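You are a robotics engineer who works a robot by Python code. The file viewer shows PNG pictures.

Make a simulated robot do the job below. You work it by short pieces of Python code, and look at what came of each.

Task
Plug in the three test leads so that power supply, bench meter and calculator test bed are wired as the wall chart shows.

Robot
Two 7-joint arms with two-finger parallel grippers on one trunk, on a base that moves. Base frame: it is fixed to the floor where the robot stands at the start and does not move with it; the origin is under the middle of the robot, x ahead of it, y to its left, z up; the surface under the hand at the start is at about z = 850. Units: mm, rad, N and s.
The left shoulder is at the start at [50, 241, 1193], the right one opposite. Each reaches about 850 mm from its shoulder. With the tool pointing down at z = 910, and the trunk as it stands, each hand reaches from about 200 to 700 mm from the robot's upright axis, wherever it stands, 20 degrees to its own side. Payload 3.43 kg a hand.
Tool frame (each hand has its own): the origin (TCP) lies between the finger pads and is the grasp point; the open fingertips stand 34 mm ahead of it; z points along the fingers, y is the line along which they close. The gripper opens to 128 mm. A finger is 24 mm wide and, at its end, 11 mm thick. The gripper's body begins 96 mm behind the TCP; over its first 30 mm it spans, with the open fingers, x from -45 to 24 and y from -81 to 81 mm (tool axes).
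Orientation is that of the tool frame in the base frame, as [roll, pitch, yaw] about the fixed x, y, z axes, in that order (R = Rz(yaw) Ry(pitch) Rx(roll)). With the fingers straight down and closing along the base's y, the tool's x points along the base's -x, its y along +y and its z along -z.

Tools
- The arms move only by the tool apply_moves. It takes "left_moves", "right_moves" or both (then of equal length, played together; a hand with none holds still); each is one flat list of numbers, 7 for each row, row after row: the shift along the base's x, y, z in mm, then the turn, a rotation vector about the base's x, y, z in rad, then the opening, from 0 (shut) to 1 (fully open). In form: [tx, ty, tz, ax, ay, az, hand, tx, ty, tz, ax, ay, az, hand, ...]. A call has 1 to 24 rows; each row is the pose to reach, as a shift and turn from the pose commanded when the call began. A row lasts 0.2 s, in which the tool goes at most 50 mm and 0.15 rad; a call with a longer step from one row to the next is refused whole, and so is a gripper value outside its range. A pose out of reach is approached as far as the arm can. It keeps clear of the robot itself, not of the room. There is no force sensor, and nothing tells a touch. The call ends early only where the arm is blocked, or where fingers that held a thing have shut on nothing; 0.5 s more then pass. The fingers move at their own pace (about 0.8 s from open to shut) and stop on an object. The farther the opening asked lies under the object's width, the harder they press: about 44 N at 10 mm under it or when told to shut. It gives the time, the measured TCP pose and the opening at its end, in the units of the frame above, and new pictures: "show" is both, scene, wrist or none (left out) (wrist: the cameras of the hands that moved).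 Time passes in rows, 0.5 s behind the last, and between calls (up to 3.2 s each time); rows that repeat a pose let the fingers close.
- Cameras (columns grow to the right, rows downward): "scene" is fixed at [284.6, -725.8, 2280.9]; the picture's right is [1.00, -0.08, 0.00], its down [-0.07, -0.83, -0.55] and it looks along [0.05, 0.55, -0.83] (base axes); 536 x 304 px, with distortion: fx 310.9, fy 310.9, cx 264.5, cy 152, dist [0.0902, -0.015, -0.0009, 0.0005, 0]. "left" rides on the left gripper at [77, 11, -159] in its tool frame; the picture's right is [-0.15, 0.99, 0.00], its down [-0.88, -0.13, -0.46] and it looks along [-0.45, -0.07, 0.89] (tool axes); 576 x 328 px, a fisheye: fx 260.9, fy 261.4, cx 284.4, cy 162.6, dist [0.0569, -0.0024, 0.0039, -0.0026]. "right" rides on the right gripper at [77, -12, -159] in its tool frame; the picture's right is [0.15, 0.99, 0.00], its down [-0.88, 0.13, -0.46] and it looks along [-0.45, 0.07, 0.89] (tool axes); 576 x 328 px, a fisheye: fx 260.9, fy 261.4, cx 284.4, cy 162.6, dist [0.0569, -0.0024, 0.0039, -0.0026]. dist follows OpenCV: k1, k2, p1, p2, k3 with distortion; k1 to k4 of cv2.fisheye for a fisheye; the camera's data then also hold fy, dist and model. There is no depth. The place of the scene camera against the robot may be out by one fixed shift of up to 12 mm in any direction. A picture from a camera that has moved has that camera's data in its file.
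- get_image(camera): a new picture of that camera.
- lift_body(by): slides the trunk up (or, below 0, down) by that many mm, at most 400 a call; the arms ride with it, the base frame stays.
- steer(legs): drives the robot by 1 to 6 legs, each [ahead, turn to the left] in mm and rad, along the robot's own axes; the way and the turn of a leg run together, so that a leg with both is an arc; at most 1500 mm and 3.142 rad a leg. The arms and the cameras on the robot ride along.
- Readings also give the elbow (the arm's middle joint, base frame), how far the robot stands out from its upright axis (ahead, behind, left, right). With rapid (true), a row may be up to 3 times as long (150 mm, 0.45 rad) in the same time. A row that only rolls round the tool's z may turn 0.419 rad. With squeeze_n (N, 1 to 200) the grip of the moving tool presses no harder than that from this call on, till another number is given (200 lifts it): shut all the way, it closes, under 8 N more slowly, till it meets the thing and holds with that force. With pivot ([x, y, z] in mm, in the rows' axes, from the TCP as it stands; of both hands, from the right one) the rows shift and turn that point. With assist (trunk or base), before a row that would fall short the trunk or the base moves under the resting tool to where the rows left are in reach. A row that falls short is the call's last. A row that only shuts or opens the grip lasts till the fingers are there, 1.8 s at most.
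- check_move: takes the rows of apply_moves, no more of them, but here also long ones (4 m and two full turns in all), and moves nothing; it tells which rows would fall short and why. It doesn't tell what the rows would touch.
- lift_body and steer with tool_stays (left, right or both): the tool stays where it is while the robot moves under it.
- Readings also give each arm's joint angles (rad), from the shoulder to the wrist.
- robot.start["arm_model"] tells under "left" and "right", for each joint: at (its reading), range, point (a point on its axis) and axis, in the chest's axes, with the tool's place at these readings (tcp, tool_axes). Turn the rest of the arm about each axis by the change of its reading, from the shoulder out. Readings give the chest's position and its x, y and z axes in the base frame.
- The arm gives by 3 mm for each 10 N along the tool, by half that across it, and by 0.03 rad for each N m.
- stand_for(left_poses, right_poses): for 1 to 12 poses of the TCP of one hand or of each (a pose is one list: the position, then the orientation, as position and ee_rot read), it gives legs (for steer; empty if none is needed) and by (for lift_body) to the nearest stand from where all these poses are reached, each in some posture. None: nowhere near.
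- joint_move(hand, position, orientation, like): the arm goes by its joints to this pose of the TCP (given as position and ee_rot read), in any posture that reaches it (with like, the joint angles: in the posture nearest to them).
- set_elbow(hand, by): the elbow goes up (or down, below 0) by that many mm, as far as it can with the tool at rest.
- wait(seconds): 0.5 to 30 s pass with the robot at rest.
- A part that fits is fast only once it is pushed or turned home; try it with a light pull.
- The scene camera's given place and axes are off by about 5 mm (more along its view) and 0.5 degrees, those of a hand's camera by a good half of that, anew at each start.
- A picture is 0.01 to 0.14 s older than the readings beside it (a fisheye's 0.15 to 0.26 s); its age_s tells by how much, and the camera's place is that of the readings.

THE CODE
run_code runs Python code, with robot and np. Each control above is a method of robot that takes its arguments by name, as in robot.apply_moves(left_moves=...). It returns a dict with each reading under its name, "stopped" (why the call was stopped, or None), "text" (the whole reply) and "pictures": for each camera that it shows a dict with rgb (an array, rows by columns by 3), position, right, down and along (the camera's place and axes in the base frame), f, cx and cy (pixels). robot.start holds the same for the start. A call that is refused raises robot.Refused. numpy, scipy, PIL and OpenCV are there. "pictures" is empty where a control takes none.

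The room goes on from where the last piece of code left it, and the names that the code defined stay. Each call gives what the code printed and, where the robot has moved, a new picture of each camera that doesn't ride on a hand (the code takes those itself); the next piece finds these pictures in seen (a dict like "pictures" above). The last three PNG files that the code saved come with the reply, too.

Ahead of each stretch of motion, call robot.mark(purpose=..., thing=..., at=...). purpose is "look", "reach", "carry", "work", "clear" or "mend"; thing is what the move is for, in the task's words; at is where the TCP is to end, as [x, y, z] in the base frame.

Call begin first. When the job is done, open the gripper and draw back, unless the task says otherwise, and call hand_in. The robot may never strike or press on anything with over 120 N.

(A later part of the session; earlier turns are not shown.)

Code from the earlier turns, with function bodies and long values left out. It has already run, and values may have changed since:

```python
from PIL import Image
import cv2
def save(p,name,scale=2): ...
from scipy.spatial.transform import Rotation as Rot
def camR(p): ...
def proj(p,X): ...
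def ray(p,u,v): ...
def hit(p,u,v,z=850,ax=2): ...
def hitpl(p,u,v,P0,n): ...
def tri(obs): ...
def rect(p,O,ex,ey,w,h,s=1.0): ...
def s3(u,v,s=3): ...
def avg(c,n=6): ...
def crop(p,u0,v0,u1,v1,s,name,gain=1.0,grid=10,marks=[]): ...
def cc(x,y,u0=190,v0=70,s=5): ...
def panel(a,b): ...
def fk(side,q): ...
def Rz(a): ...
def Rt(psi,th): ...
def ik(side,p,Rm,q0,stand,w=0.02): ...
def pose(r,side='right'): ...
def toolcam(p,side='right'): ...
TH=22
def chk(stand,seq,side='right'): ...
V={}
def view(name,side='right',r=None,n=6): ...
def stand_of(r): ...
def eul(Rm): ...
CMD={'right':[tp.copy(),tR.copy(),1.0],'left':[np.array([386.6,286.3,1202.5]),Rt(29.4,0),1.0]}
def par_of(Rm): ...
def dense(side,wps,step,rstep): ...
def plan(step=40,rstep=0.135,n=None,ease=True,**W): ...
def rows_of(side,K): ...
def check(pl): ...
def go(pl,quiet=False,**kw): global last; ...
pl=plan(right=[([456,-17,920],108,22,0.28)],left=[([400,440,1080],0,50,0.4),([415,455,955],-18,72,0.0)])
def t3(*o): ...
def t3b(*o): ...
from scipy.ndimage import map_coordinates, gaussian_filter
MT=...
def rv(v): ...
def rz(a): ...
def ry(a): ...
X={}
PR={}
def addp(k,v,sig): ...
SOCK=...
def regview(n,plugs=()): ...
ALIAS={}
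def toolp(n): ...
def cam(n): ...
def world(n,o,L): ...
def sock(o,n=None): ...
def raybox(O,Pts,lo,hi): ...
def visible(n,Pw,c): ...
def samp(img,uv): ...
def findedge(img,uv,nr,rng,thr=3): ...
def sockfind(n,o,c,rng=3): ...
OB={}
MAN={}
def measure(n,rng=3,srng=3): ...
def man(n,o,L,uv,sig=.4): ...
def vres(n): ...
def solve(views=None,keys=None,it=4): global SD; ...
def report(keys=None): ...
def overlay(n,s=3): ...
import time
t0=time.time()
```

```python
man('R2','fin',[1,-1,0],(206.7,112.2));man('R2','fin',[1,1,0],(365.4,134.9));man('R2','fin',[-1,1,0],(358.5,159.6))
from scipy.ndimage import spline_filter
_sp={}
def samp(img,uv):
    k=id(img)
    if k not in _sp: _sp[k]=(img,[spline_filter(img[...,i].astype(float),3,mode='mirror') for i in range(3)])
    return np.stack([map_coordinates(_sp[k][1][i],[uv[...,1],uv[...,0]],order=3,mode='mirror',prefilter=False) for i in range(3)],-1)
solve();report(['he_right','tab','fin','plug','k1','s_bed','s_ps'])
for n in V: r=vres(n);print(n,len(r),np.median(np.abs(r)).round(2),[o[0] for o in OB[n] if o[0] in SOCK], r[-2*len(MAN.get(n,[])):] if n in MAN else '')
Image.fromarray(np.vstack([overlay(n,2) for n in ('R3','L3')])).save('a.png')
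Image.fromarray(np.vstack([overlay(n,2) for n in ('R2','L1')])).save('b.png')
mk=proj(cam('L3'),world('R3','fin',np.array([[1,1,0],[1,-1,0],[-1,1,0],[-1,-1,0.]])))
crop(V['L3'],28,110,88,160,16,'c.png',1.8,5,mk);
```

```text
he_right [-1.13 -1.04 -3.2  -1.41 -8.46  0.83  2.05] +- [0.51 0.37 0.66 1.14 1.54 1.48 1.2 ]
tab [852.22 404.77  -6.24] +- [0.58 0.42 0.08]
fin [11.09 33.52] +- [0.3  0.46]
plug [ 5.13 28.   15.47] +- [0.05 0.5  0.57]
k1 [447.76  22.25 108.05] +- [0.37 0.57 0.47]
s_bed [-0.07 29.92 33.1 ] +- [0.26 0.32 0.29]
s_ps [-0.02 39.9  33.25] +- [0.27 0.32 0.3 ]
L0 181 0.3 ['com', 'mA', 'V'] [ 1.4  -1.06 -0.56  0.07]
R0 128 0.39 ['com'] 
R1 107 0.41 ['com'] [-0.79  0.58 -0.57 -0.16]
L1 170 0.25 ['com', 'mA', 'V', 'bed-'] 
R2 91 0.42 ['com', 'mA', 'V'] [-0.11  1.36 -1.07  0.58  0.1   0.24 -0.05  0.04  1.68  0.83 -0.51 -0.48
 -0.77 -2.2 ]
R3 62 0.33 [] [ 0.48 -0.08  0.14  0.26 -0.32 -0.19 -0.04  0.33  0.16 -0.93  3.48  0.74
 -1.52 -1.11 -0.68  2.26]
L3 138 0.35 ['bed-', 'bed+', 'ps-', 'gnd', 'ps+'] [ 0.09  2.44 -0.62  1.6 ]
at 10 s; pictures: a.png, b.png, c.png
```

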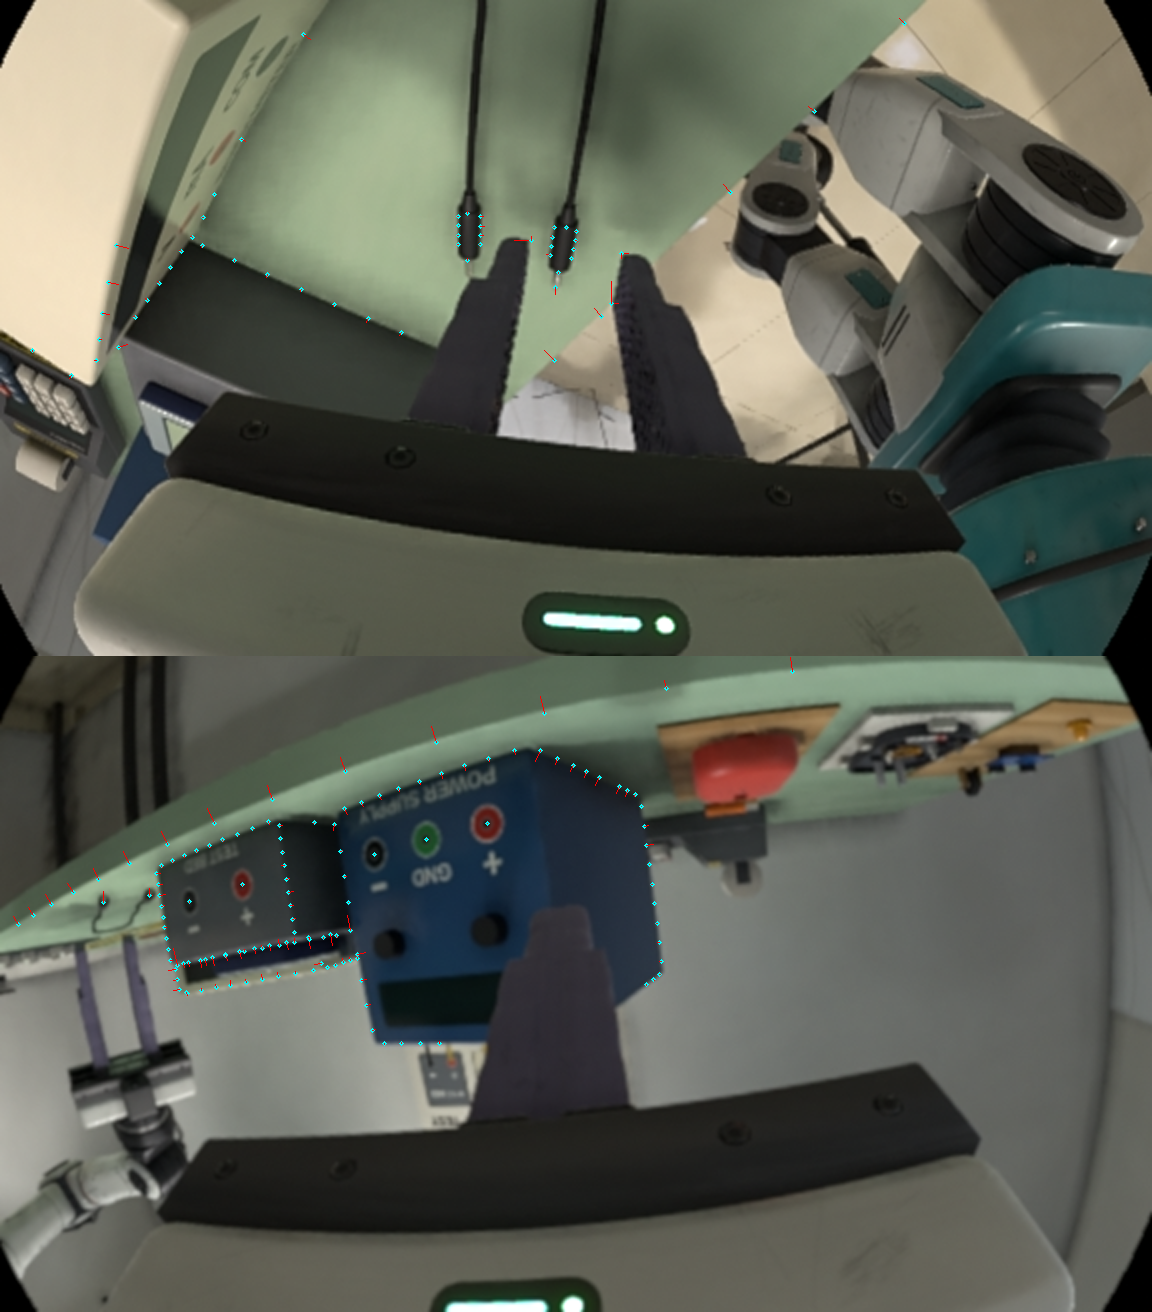

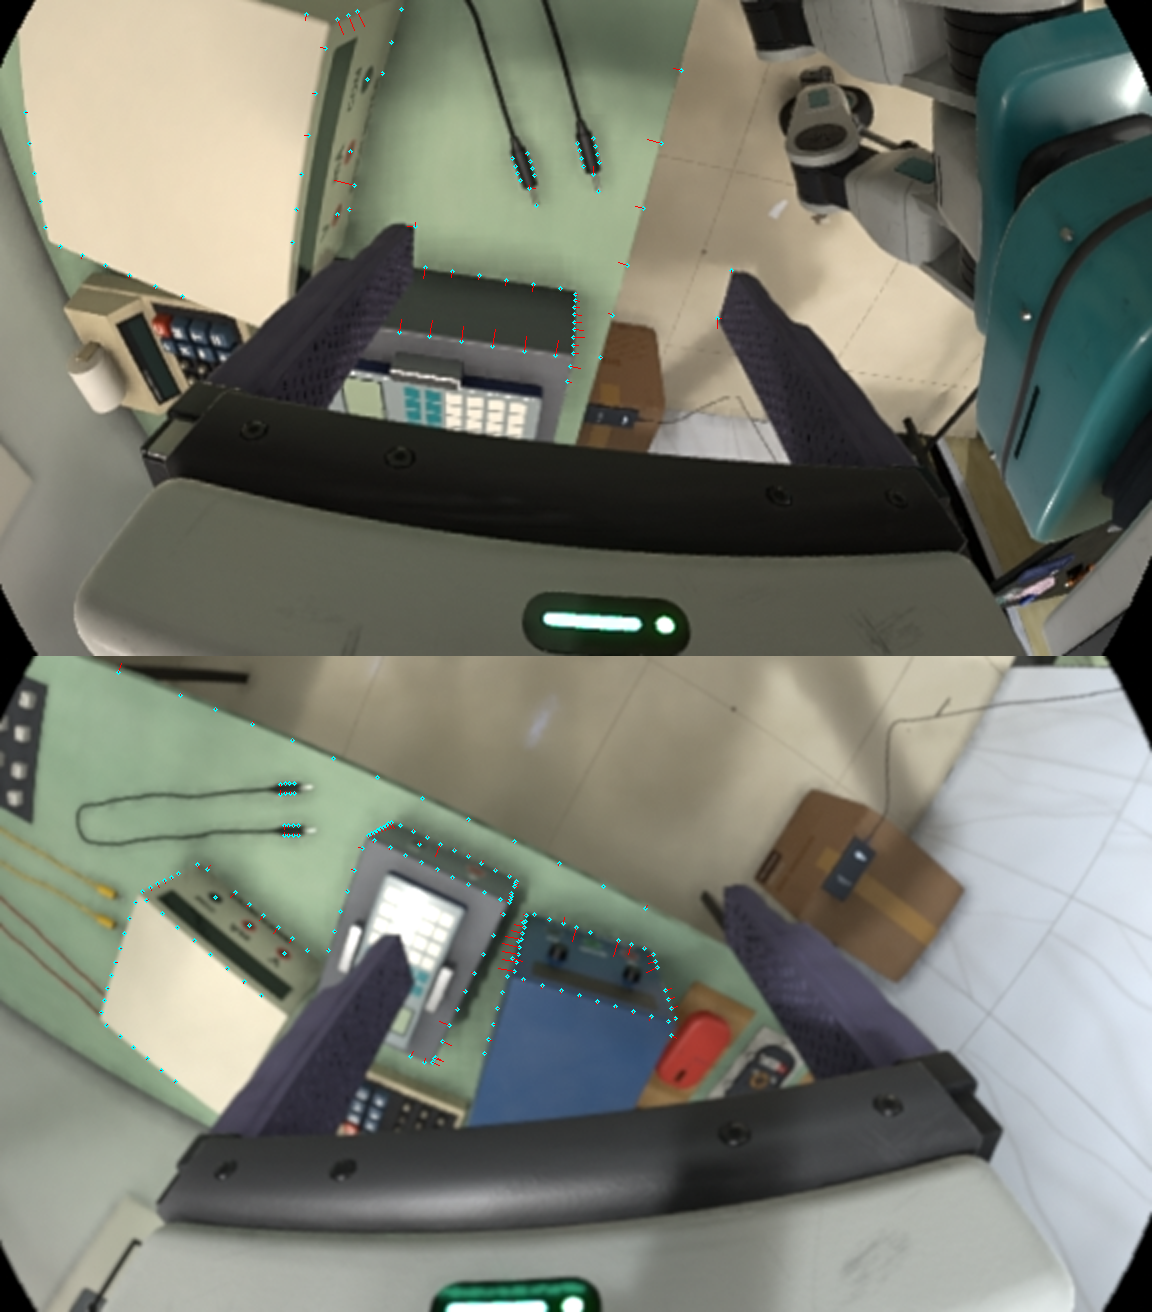

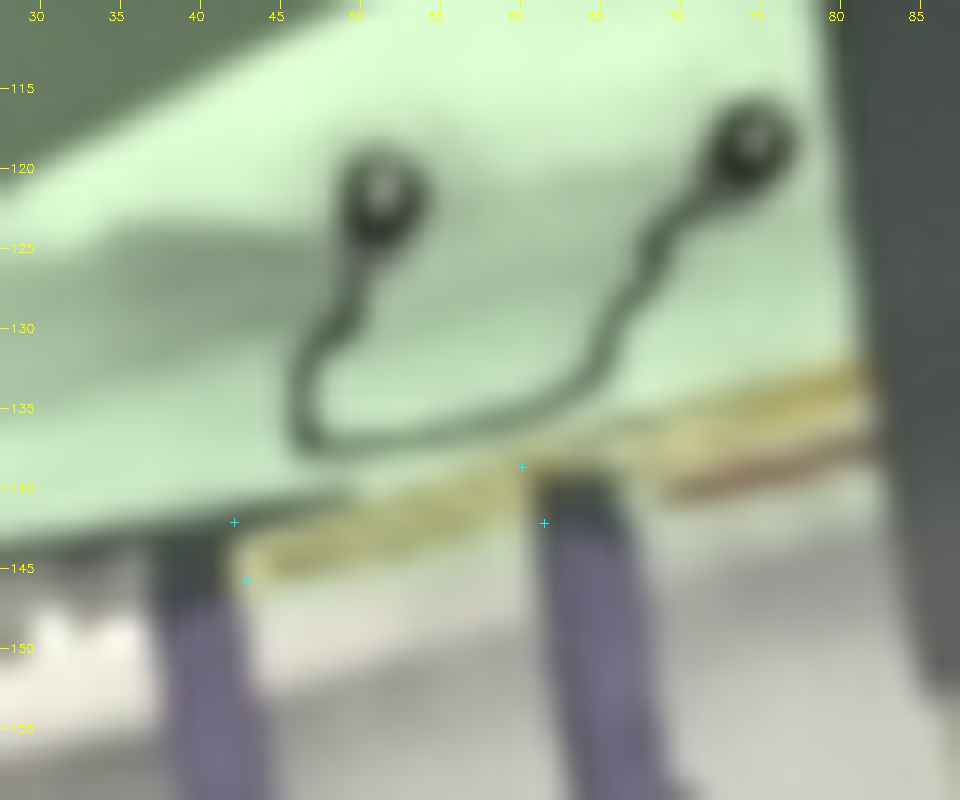

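```python
addp('bot',[1,1,1],1.5);PR['s_out']=(np.array([1.]),np.array([1.5]));addp('finw',[0],[1.])
def world(n,o,L):
    al=V[n]['alias'] if n else ALIAS
    if o in('met','bed','ps'):
        b=X[o];q=X[al.get(o,o)];Q=L*b[3:];Q[:,2]+=(1-L[:,2])*X['bot'][('met','bed','ps').index(o)]; return Q@rz(q[2]).T+[q[0],q[1],X['tab'][0]]
    if o=='tab': t=X['tab']; return L@rz(t[2]).T+[t[1],0,t[0]]
    if o in SOCK:
        k,i=SOCK[o];b=X[al.get(k,k)];s=X['s_'+k]; return (L+[-X['s_out'][0],s[0]+i*s[1],s[2]])@rz(b[2]).T+[b[0],b[1],X['tab'][0]]
    if o=='finM': return world(V[n]['mate'],'fin',L)
    if o=='fin':
        t,Rm=toolp(n); return (L*[X['fin'][0],V[n]['w']/2+X['finw'][0],1]+[0,0,X['fin'][1]])@Rm.T+t
    r,l,lp=X['plug']; Q=L*[1,r,r]; Q[:,0]*=np.where(L[:,0]<0,l,lp); b=X[o]
    if o.startswith('h_'):   # plug in the right hand: along, side, up, yaw, pitch in the level frame of the tool
        t,Rm=toolp(n if V[n]['side']=='right' else V[n]['mate']); G=Rm@Rt(0,TH).T
        return (Q@(rz(b[3])@ry(b[4])).T+b[:3])@G.T+t
    return Q@rz(b[2]).T+[b[0],b[1],X['tab'][0]+r]
V['L3']['mate']='R3'
man('L3','finM',[1,-1,0],(60.6,138.9),.5);man('L3','finM',[-1,-1,0],(61.6,142.8),.6);man('L3','finM',[-1,1,0],(42.3,146.6),.6)
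solve()
for n in V: measure(n,2,3)
solve();report([k for k in X if not k.startswith('v_')])
for n in V: r=vres(n);print(n,len(r),np.median(np.abs(r)).round(2),[o[0] for o in OB[n] if o[0] in SOCK], r[-2*len(MAN.get(n,[])):] if n in MAN else '')
print(toolp('R3')[0],CMD['right'][0],world('R3','fin',np.array([[1,1,0],[1,-1,0],[-1,1,0],[-1,-1,0.]])))
```

```text
he_left [-1.2   0.7   1.15 -1.55 -0.87 -1.78  1.15] +- [0.81 0.91 0.99 1.29 1.58 1.21 1.31]
he_right [-0.19 -0.77 -3.81 -0.92 -9.13  1.66  2.5 ] +- [0.44 0.31 0.64 1.07 1.43 1.43 1.13]
tab [850.7  404.8   -6.34] +- [0.57 0.4  0.08]
met [602.46   1.33 -21.53 196.96 198.53 108.48] +- [0.42 0.52 0.11 0.81 0.6  0.43]
bed [460.65 195.26  -6.49 196.45 137.98  76.03] +- [0.39 0.61 0.12 0.55 0.41 0.35]
ps [493.69 354.61   2.93 195.77 138.66 149.45] +- [0.51 0.83 0.19 2.92 0.61 0.51]
s_met [-0.23 49.84 33.94] +- [0.21 0.17 0.51]
s_bed [-0.04 29.89 34.29] +- [0.26 0.31 0.32]
s_ps [-0.   39.9  34.65] +- [0.27 0.32 0.35]
s_out [0.92] +- [0.22]
fin [11.48 33.81] +- [0.2  0.45]
plug [ 5.19 28.11 15.37] +- [0.05 0.49 0.59]
k1 [447.61  22.75 107.92] +- [0.36 0.55 0.47]
k2 [489.68  36.02 107.78] +- [0.37 0.58 0.56]
bot [2.21 1.74 1.97] +- [0.91 0.37 0.41]
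finw [0.79] +- [0.19]
L0 190 0.25 ['com', 'mA', 'V'] [ 1.87 -1.3  -0.14 -0.1 ]
R0 129 0.42 ['com'] 
R1 111 0.34 ['com'] [-0.37  0.69 -0.32 -0.02]
L1 171 0.25 ['com', 'mA', 'V', 'bed-'] 
R2 92 0.41 ['com', 'mA', 'V'] [-0.06  1.59 -1.07  0.65  0.07  0.21 -0.09 -0.1  -0.38  0.95  0.43 -0.23
 -0.35 -0.21]
R3 68 0.31 [] [ 0.31 -0.34  0.26 -0.06 -0.43 -0.13  0.06  0.19  0.05 -1.39  0.64  0.64
  0.1  -0.68 -0.06  3.38]
L3 146 0.26 ['bed-', 'bed+', 'ps-', 'gnd', 'ps+'] [-0.15  0.99 -0.51  0.05  0.01 -0.53  0.78 -0.93  0.55 -0.85]
[456.48 -17.47 921.51] [456. -17. 920.] [[438.14 -21.32 885.85]
 [473.58  -9.75 885.87]
 [431.53  -1.08 894.47]
 [466.96  10.49 894.48]]
at 10 s; pictures: none, as the robot has not moved
```

```python
cnt=[3]
def look(plugs=(),left=True,pv=False,skip=(),fit=True,extra=()):
    cnt[0]+=1;n='R%d'%cnt[0];view(n);regview(n,plugs);V[n]['pv']=pv;V[n]['skip']=skip;V[n]['cmd']=CMD['right'][0].copy();vs=[n]
    if left:
        m='L%d'%cnt[0];view(m,'left');regview(m);V[m]['mate']=n;V[m]['skip']=skip;vs.append(m)
    if fit:
        for rng in(3,2):
            for v in vs: measure(v,rng)
            solve(vs,['v_'+v for v in vs]+list(extra),3)
        for v in vs: print(v,X['v_'+v],'res',np.median(np.abs(vres(v))).round(2),[o[0] for o in OB[v] if o[0] in SOCK])
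    print('tool',toolp(n)[0],'minus cmd',toolp(n)[0]-CMD['right'][0],par_of(toolp(n)[1]))
    return n
def lev(n,Pw):
    t,Rm=toolp(n);G=Rm@Rt(0,TH).T;return (np.asarray(Pw)-t)@G
go(plan(step=15,right=[([455.7,-3.1,885.8],108,22,0.18)]))
n=look(['k1','k2'])
print('F in hand',lev(n,world(n,'k1',np.zeros((1,3)))),'corner z',world(n,'fin',np.array([[1,1,0.]])))
crop(V[n],235,90,335,175,11,'a.png',1.6,10);crop(V['L4'],28,100,88,150,16,'b.png',1.6,5);
```

```text
right cmd [455.7  -3.1 885.8] err [-0.5  0.8  0.5] rot err mrad [-0.43  1.41  1.23] w 22.3 q [1.794, 1.232, -2.161, 2.231, 1.569, -0.873, -0.456] t 11.6
R4 [ 0.01  0.6   0.78  0.05 -0.37  0.28] res 0.37 ['com', 'mA']
L4 [-0.52 -0.52  1.18  0.37 -1.17 -1.36] res 0.4 ['bed-', 'bed+', 'ps-', 'gnd', 'ps+']
tool [455.28  -1.57 887.14] minus cmd [-0.42  1.53  1.34] (np.float64(108.05103648774173), np.float64(22.00457972928186))
F in hand [[ 25.49  -0.26 -31.25]] corner z [[443.28  -3.35 851.5 ]]
at 12 s; pictures: scene, a.png, b.png
```

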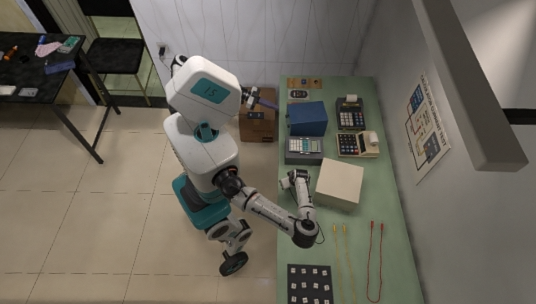

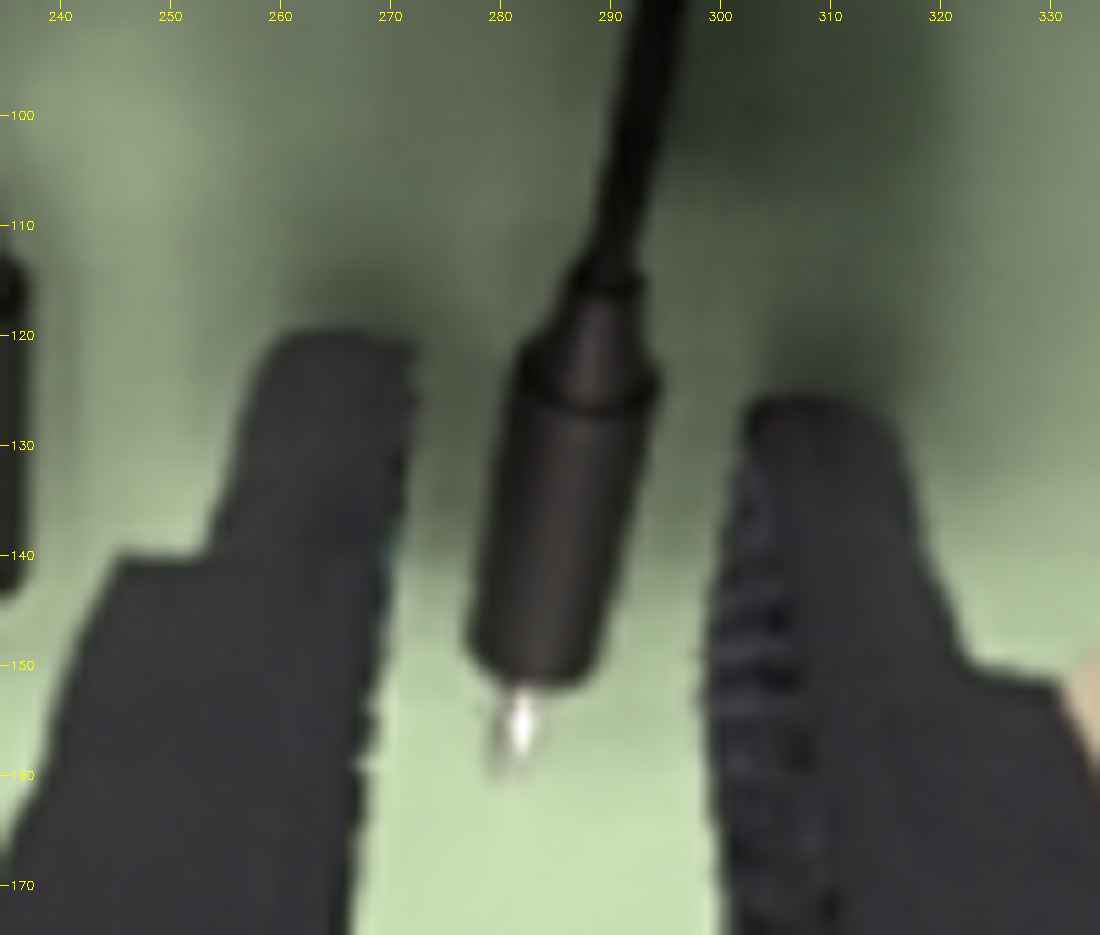

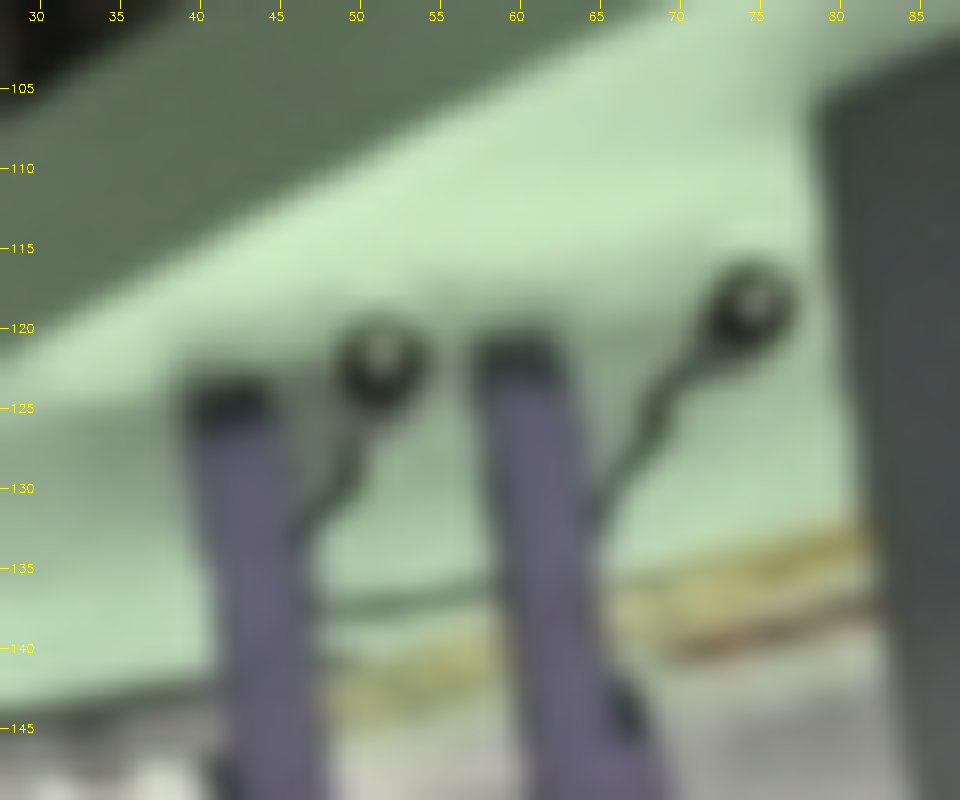

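```python
man('R4','k1',[0,0,1],(282.6,152.3));man('R4','k1',[-1,0,1],(287.6,127.1));man('R4','k1',[1,0,0],(280.8,160.3),.7)
print(vres('R4')[-6:]*np.array([.4]*4+[.7]*2))
def here(d=0,dz=0,s=0,g=None):
    p,Rm,g0=CMD['right'];psi,th=par_of(Rm);return np.r_[p+Rz(psi)@[d,s,dz],psi,th,g0 if g is None else g]
go({'right':np.array([here(-1.8,-.3,0,0.15),here(-1.8,-.3,0,0)])})
n=look(['k2'])
print('F in hand',lev(n,world(n,'k1',np.zeros((1,3)))))
mk=proj(cam(n),world(n,'k1',np.array([[0,0,1],[-1,0,1],[1,0,0.]])))
crop(V[n],235,90,335,175,11,'a.png',1.8,10,mk);crop(V['L5'],28,100,88,150,16,'b.png',1.6,5);
```

```text
[ 0.1  -0.5   0.08 -0.51 -0.06 -1.13]
right cmd [456.26  -4.81 885.5 ] err [-0.56  0.31  1.  ] rot err mrad [1.47 2.03 1.24] w 9.0 q [1.792, 1.241, -2.161, 2.229, 1.571, -0.873, -0.466] t 12.3
R5 [ 0.43 -0.32  0.82 -0.07 -0.03  0.3 ] res 0.38 ['com']
L5 [-0.35 -0.32  1.19  0.42 -1.17 -0.95] res 0.38 ['bed-', 'bed+', 'ps-', 'gnd', 'ps+']
tool [455.98  -4.1  887.35] minus cmd [-0.27  0.71  1.85] (np.float64(108.0979189534654), np.float64(22.110753534526648))
F in hand [[ 28.06  -0.41 -31.52]]
at 12 s; pictures: scene, a.png, b.png
```

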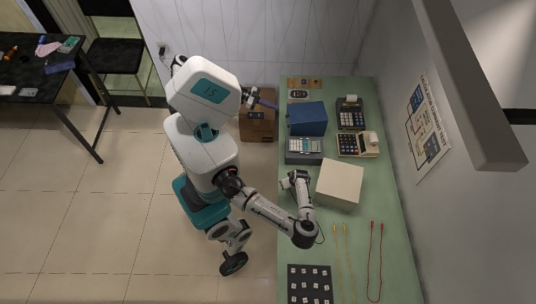

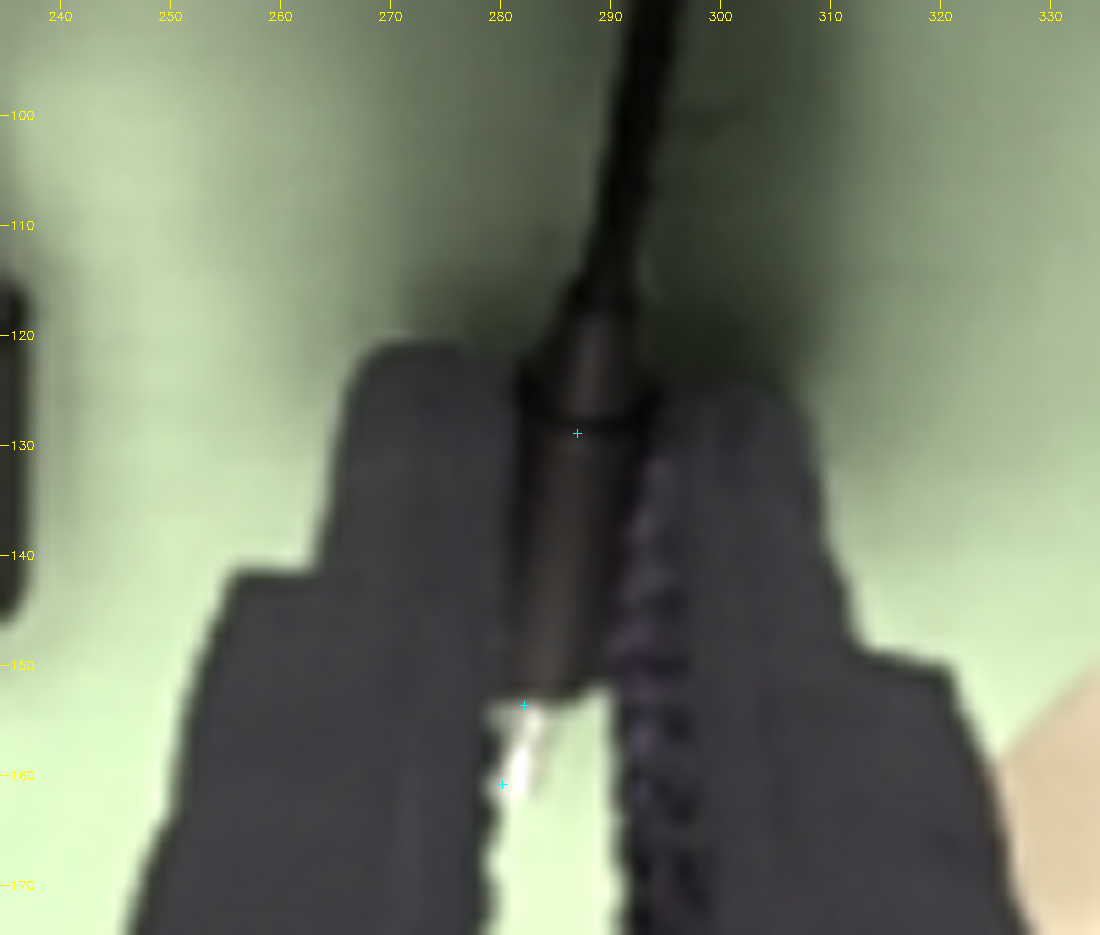

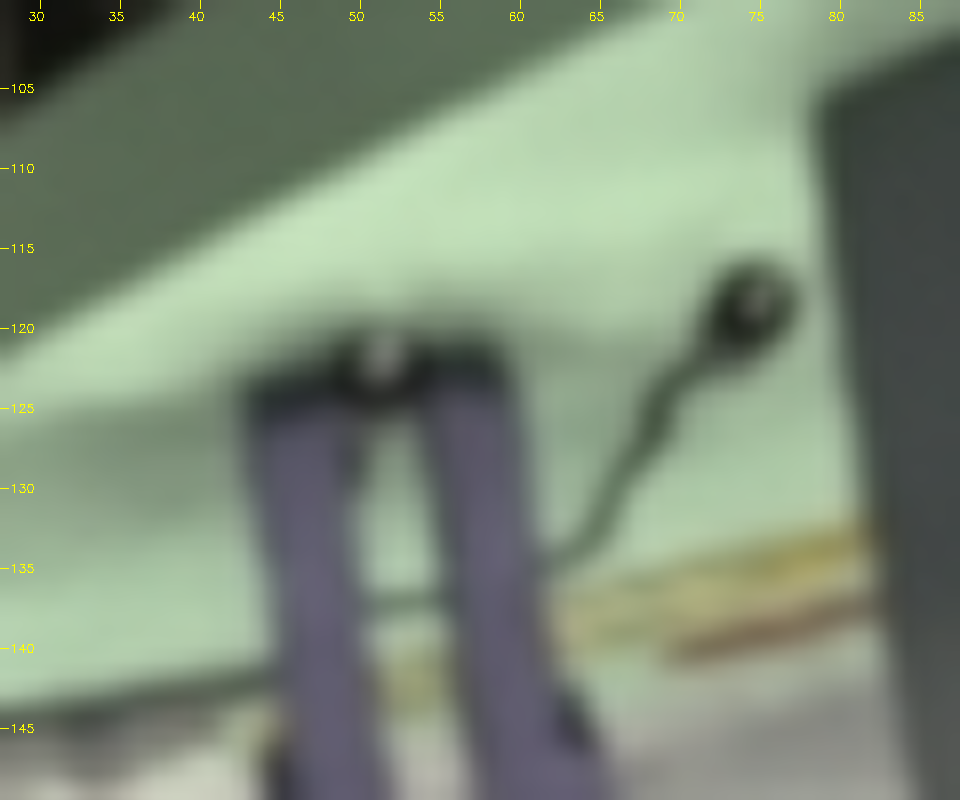

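```python
addp('h_k1',[27.8,0,-31.4,0,0],[1,.4,.6,1,4])
def tiploc(h):
    b=X[h];return (rz(b[3])@ry(b[4]))@[X['plug'][2],0,0]+b[:3]
def yawof(o): k=SOCK[o][0];return X[ALIAS.get(k,k)][2]
def at(o,h,D,s=0,dz=0): return sock(o)+Rz(yawof(o))@(np.array([-D,s,dz])-tiploc(h))
print(sock('bed-'),at('bed-','h_k1',10))
pl=plan(step=25,right=[([448,10,912],100,22,0),([412,75,920],40,22,0),(at('bed-','h_k1',10,-36,0),yawof('bed-'),22,0)])
print(pl['right']);check(pl)
```

```text
[456.36 165.64 884.99] [403.52 171.64 916.39]
[[453.54   0.05 895.9  105.57  22.     0.  ]
 [447.52  10.87 912.21  99.42  22.     0.  ]
 [441.73  20.73 914.51  92.11  22.     0.  ]
 [436.38  29.26 916.24  84.81  22.     0.  ]
 [431.42  36.93 917.55  77.5   22.     0.  ]
 [426.83  44.13 918.52  70.2   22.     0.  ]
 [422.62  51.14 919.2   62.9   22.     0.  ]
 [418.78  58.25 919.65  55.59  22.     0.  ]
 [415.35  65.72 919.91  48.29  22.     0.  ]
 [412.37  73.84 920.    40.99  22.     0.  ]
 [409.73  82.64 919.94  33.68  22.     0.  ]
 [407.26  91.75 919.73  26.38  22.     0.  ]
 [405.   101.14 919.34  19.08  22.     0.  ]
 [402.99 110.78 918.77  11.77  22.     0.  ]
 [401.3  120.66 917.98   4.47  22.     0.  ]
 [399.97 130.75 916.98  -2.84  22.     0.  ]
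 [399.46 135.87 916.39  -6.49  22.     0.  ]]
{'right': 17} every row is in reach
at 12 s; pictures: scene
```

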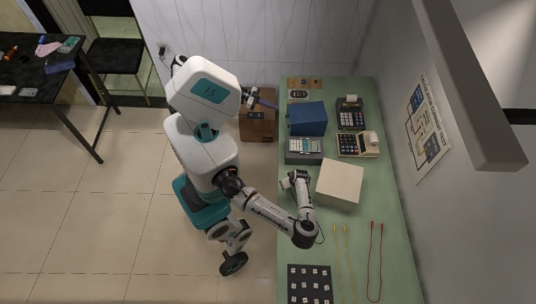

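```python
def fl(v): return [round(float(x),1) for x in v]
robot.mark(purpose='carry',thing='black test lead, first plug to test bed minus',at=fl(at('bed-','h_k1',3)))
go(pl)
n=look()
def pts_h(n,h): return world(n,h,np.array([[0,0,1],[-1,0,1],[1,0,0.],[0,0,-1],[0,0,0]]))
def show(n,h,o,gain=2.0):
    m='L'+n[1:]
    Pw=np.vstack([pts_h(n,h),sock(o)])
    a=crop(V[n],262,118,308,180,14,None,gain,5,proj(cam(n),Pw[[0,1,2,5]]));b=crop(V[n],262,118,308,180,14,None,gain,5)
    Image.fromarray(np.hstack([a,b])).save('b.png')
    if m in V:
        mk=proj(cam(m),Pw);u,v=mk[4].astype(int);u=max(u,36)
        a=crop(V[m],u-35,v-14,u+35,v+14,16,None,gain,5,mk);b=crop(V[m],u-35,v-14,u+35,v+14,16,None,gain,5)
        Image.fromarray(np.vstack([a,b])).save('c.png');print('L marks',mk.round(1).tolist())
    save(V[n],'a.png',2)
    print('R marks',proj(cam(n),Pw[[0,1,2,5]]).round(1).tolist())
    print('socket minus tip (along,left,up)',Rz(yawof(o)).T@(sock(o)-Pw[2]))
show(n,'h_k1','bed-')
```

```text
right cmd [399.46 135.87 916.39] err [-1.06  1.43  1.01] rot err mrad [-1.36  1.13  2.04] w 9.0 q [1.585, 0.264, -1.784, 2.082, 1.239, -1.681, 2.459] t 16.0
R6 [ 0.46 -1.59 -0.38 -0.95  0.1   0.6 ] res 0.29 ['bed+', 'ps-', 'gnd', 'ps+']
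L6 [-0.49 -0.47  1.17  0.47 -1.22 -1.23] res 0.42 ['bed-', 'bed+', 'ps-', 'gnd', 'ps+']
tool [399.52 135.92 917.37] minus cmd [0.07 0.04 0.98] (np.float64(-6.284968807666511), np.float64(21.958543551279423))
L marks [[67.4, 132.7], [50.3, 135.0], [75.7, 128.1], [66.3, 125.5], [66.8, 129.1], [94.3, 122.3]]
R marks [[282.7, 153.6], [287.5, 128.8], [280.8, 160.8], [317.5, 172.0]]
socket minus tip (along,left,up) [ 9.96 35.85 -0.95]
at 18 s; pictures: scene, b.png, c.png, a.png
```

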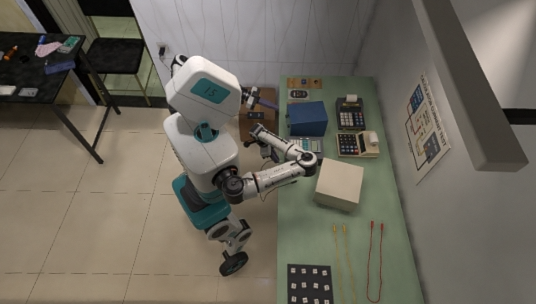

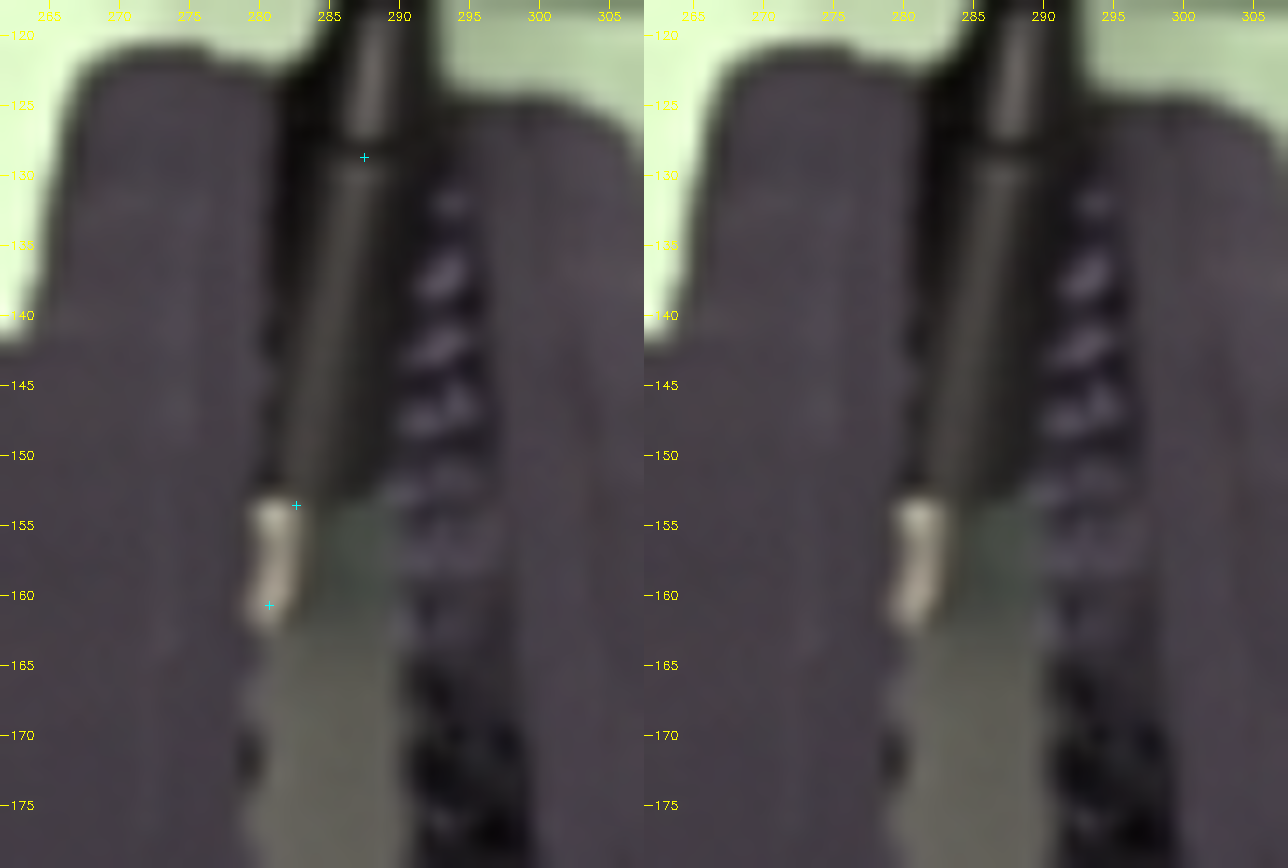

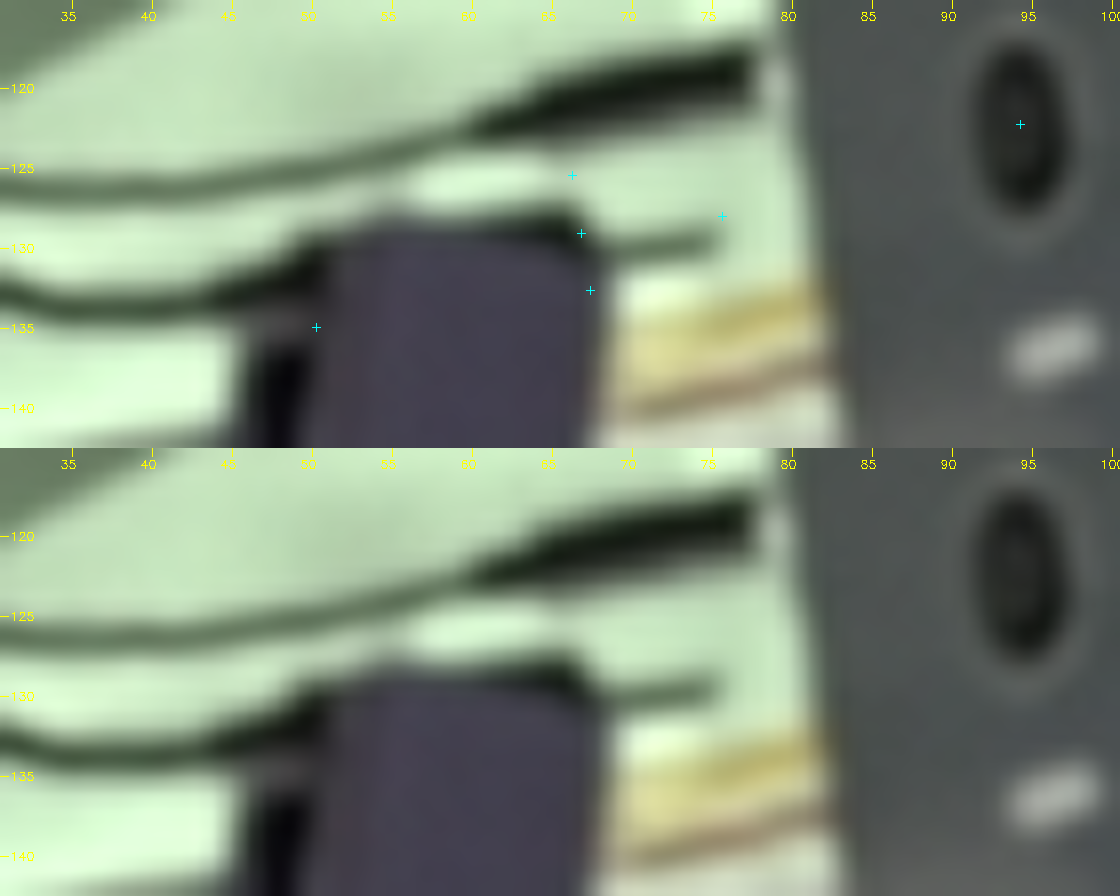

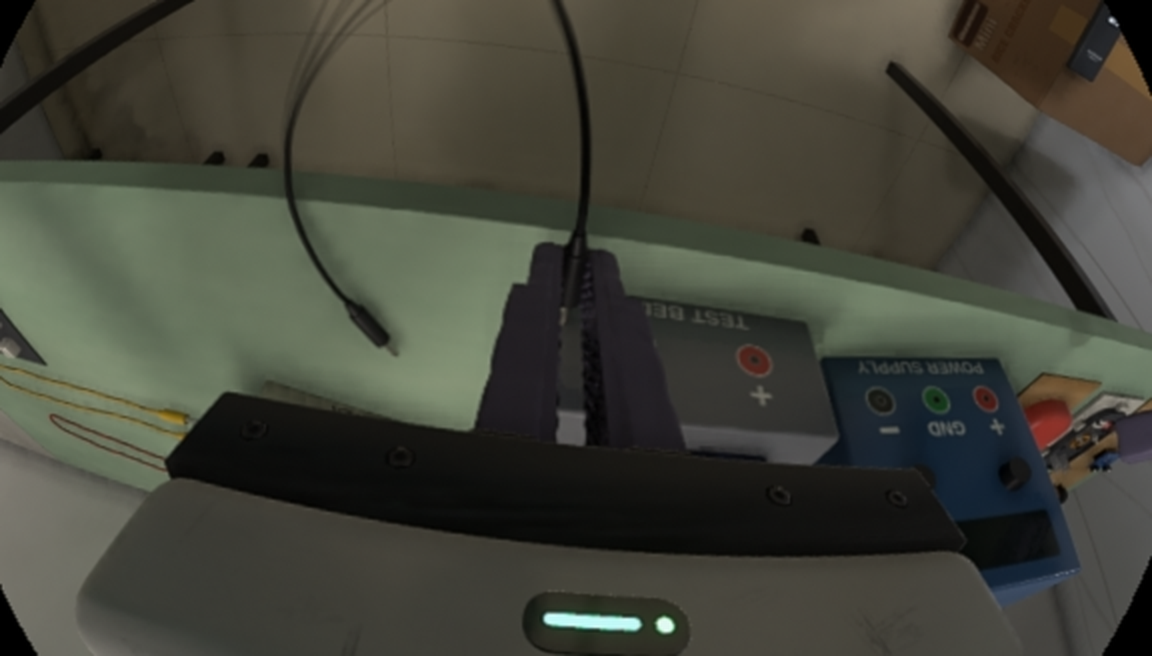

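```python
def manl(n,o,L,uv,sig=.25):   # point on the axis: only the offset across the axis counts
    c=cam(n);q=proj(c,world(n,o,np.array([L,np.array(L)+[.01,0,0]],float)));t=q[1]-q[0];t/=np.linalg.norm(t);nr=np.array([[t[1],-t[0]]])
    MAN.setdefault(n,[]).append((o,np.array([L],float),nr,nr@np.array(uv,float),np.array([sig])))
man('L6','h_k1',[1,0,0],(75.6,129.5),.3);manl('L6','h_k1',[.4,0,0],(70.3,130.15));man('L6','h_k1',[0,0,-1],(66.6,126.8),.4);manl('L6','h_k1',[-1.3,0,0],(44.5,133.0),.4)
man('R6','h_k1',[1,0,0],(280.6,162.0),.6);man('R6','h_k1',[0,0,1],(282.7,153.4));man('R6','h_k1',[-1,0,1],(287.5,128.4))
solve(it=3);report([k for k in X if not k.startswith('v_')])
print(vres('L6')[-6:],vres('R6')[-6:],toolp('R6')[0]-CMD['right'][0])
print('socket minus tip',Rz(yawof('bed-')).T@(sock('bed-')-pts_h('R6','h_k1')[2]))
r=robot.get_image(camera='right');print(r['text']);save(r['pictures']['right'],'a.png',2);save(robot.get_image(camera='left')['pictures']['left'],'b.png',2)
```

```text
he_left [-0.39  2.93  0.94  0.6  -3.89  0.24  0.95] +- [0.56 0.71 0.82 1.09 1.1  0.82 1.24]
he_right [-0.13 -0.88 -3.74 -0.51 -9.22  1.25  2.31] +- [0.35 0.27 0.48 0.88 1.1  1.1  1.  ]
tab [849.59 404.72  -6.4 ] +- [0.39 0.3  0.07]
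met [603.05   1.72 -21.57 198.3  199.29 108.6 ] +- [0.32 0.36 0.09 0.74 0.52 0.29]
bed [460.96 196.55  -6.55 196.88 138.31  76.77] +- [0.28 0.4  0.1  0.48 0.33 0.23]
ps [494.15 356.19   2.99 197.6  138.25 149.72] +- [0.36 0.56 0.13 1.76 0.44 0.36]
s_met [-0.28 50.07 34.08] +- [0.21 0.14 0.34]
s_bed [-0.16 30.   34.69] +- [0.19 0.17 0.2 ]
s_ps [ 0.   40.03 34.79] +- [0.21 0.14 0.21]
s_out [0.75] +- [0.13]
fin [11.49 34.02] +- [0.19 0.41]
plug [ 5.26 28.18 15.79] +- [0.04 0.35 0.42]
k1 [447.66  23.39 107.92] +- [0.26 0.4  0.36]
k2 [489.98  36.47 107.81] +- [0.28 0.47 0.41]
bot [1.9  1.79 1.95] +- [0.71 0.22 0.24]
finw [0.79] +- [0.18]
h_k1 [ 27.68  -0.1  -30.91   0.16  -1.36] +- [0.49 0.22 0.4  0.55 0.7 ]
[-0.18 -0.05  0.69 -1.61 -0.28  1.07] [ 0.26 -0.3   0.02  1.45  0.07  0.16] [-0.35  0.72  0.98]
socket minus tip [10.43 36.38 -2.52]
taken
at 18 s; pictures: a.png, b.png
```

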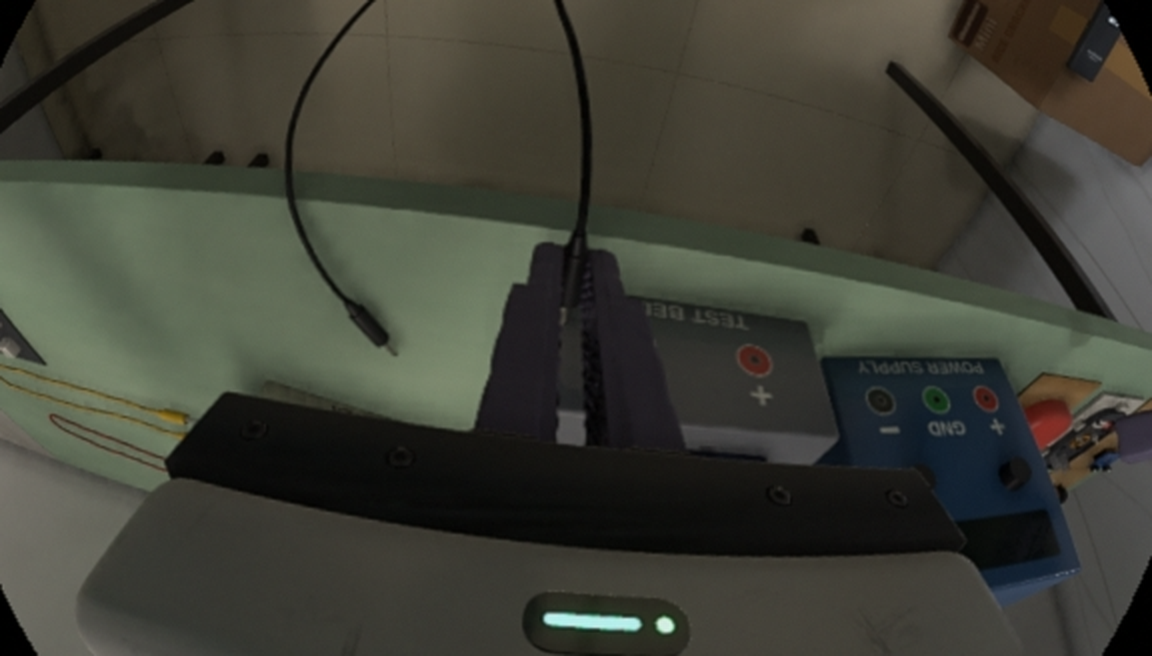

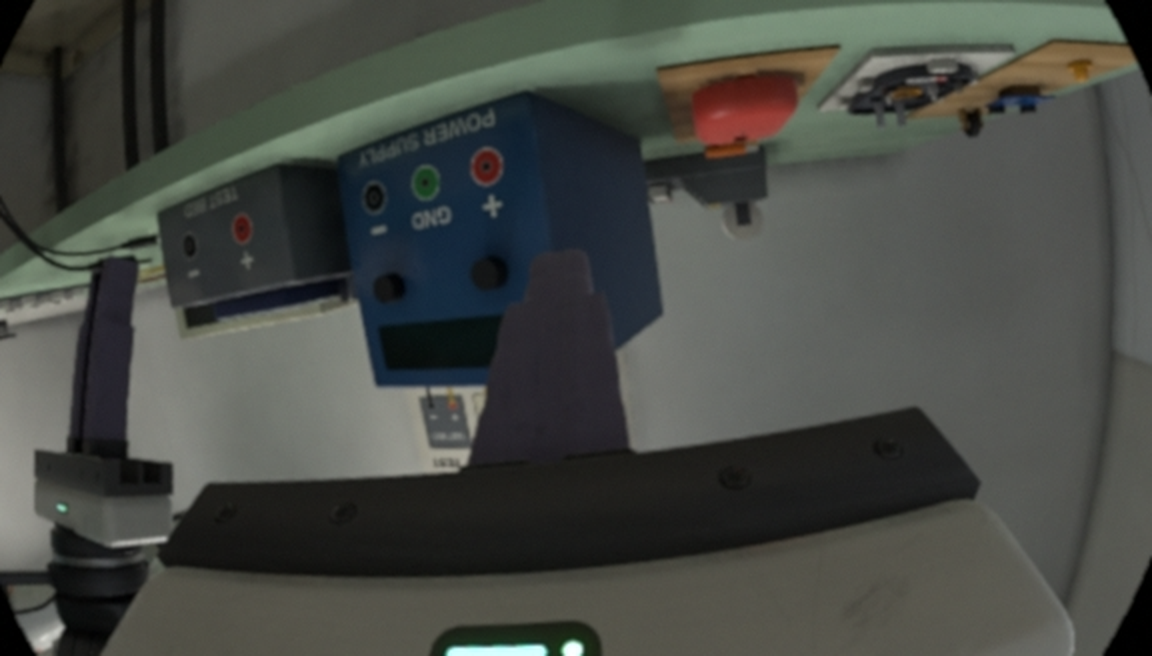

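```python
def rel(d,s,dz,step=10,g=None,**kw):
    k=here(d,dz,s,g);return go(plan(step=step,right=[(k[:3],k[3],k[4],k[5])]),**kw)
rel(7.4,36.6,-2.5)
n=look();show(n,'h_k1','bed-',2.5)
```

```text
right cmd [410.94 171.4  913.89] err [0.26 0.2  0.51] rot err mrad [-1.36  1.13  6.04] w 9.0 q [1.573, 0.197, -1.773, 1.93, 1.236, -1.658, 2.375] t 19.7
R7 [ 0.07 -0.38 -0.89 -0.42  0.23  0.02] res 0.23 ['ps-', 'gnd', 'ps+']
L7 [-0.08 -0.12  0.31  0.2  -0.5  -0.31] res 0.18 ['bed+', 'ps-', 'gnd', 'ps+']
tool [411.91 172.18 913.77] minus cmd [ 0.96  0.77 -0.12] (np.float64(-6.1871736099893475), np.float64(21.914609917230962))
L marks [[84.6, 126.2], [67.0, 127.7], [93.3, 121.8], [83.6, 118.6], [84.1, 122.4], [94.2, 122.5]]
R marks [[282.7, 154.0], [287.5, 128.5], [280.8, 161.8], [279.8, 164.0]]
socket minus tip (along,left,up) [ 1.79 -0.52  1.11]
at 20 s; pictures: scene, b.png, c.png, a.png
```

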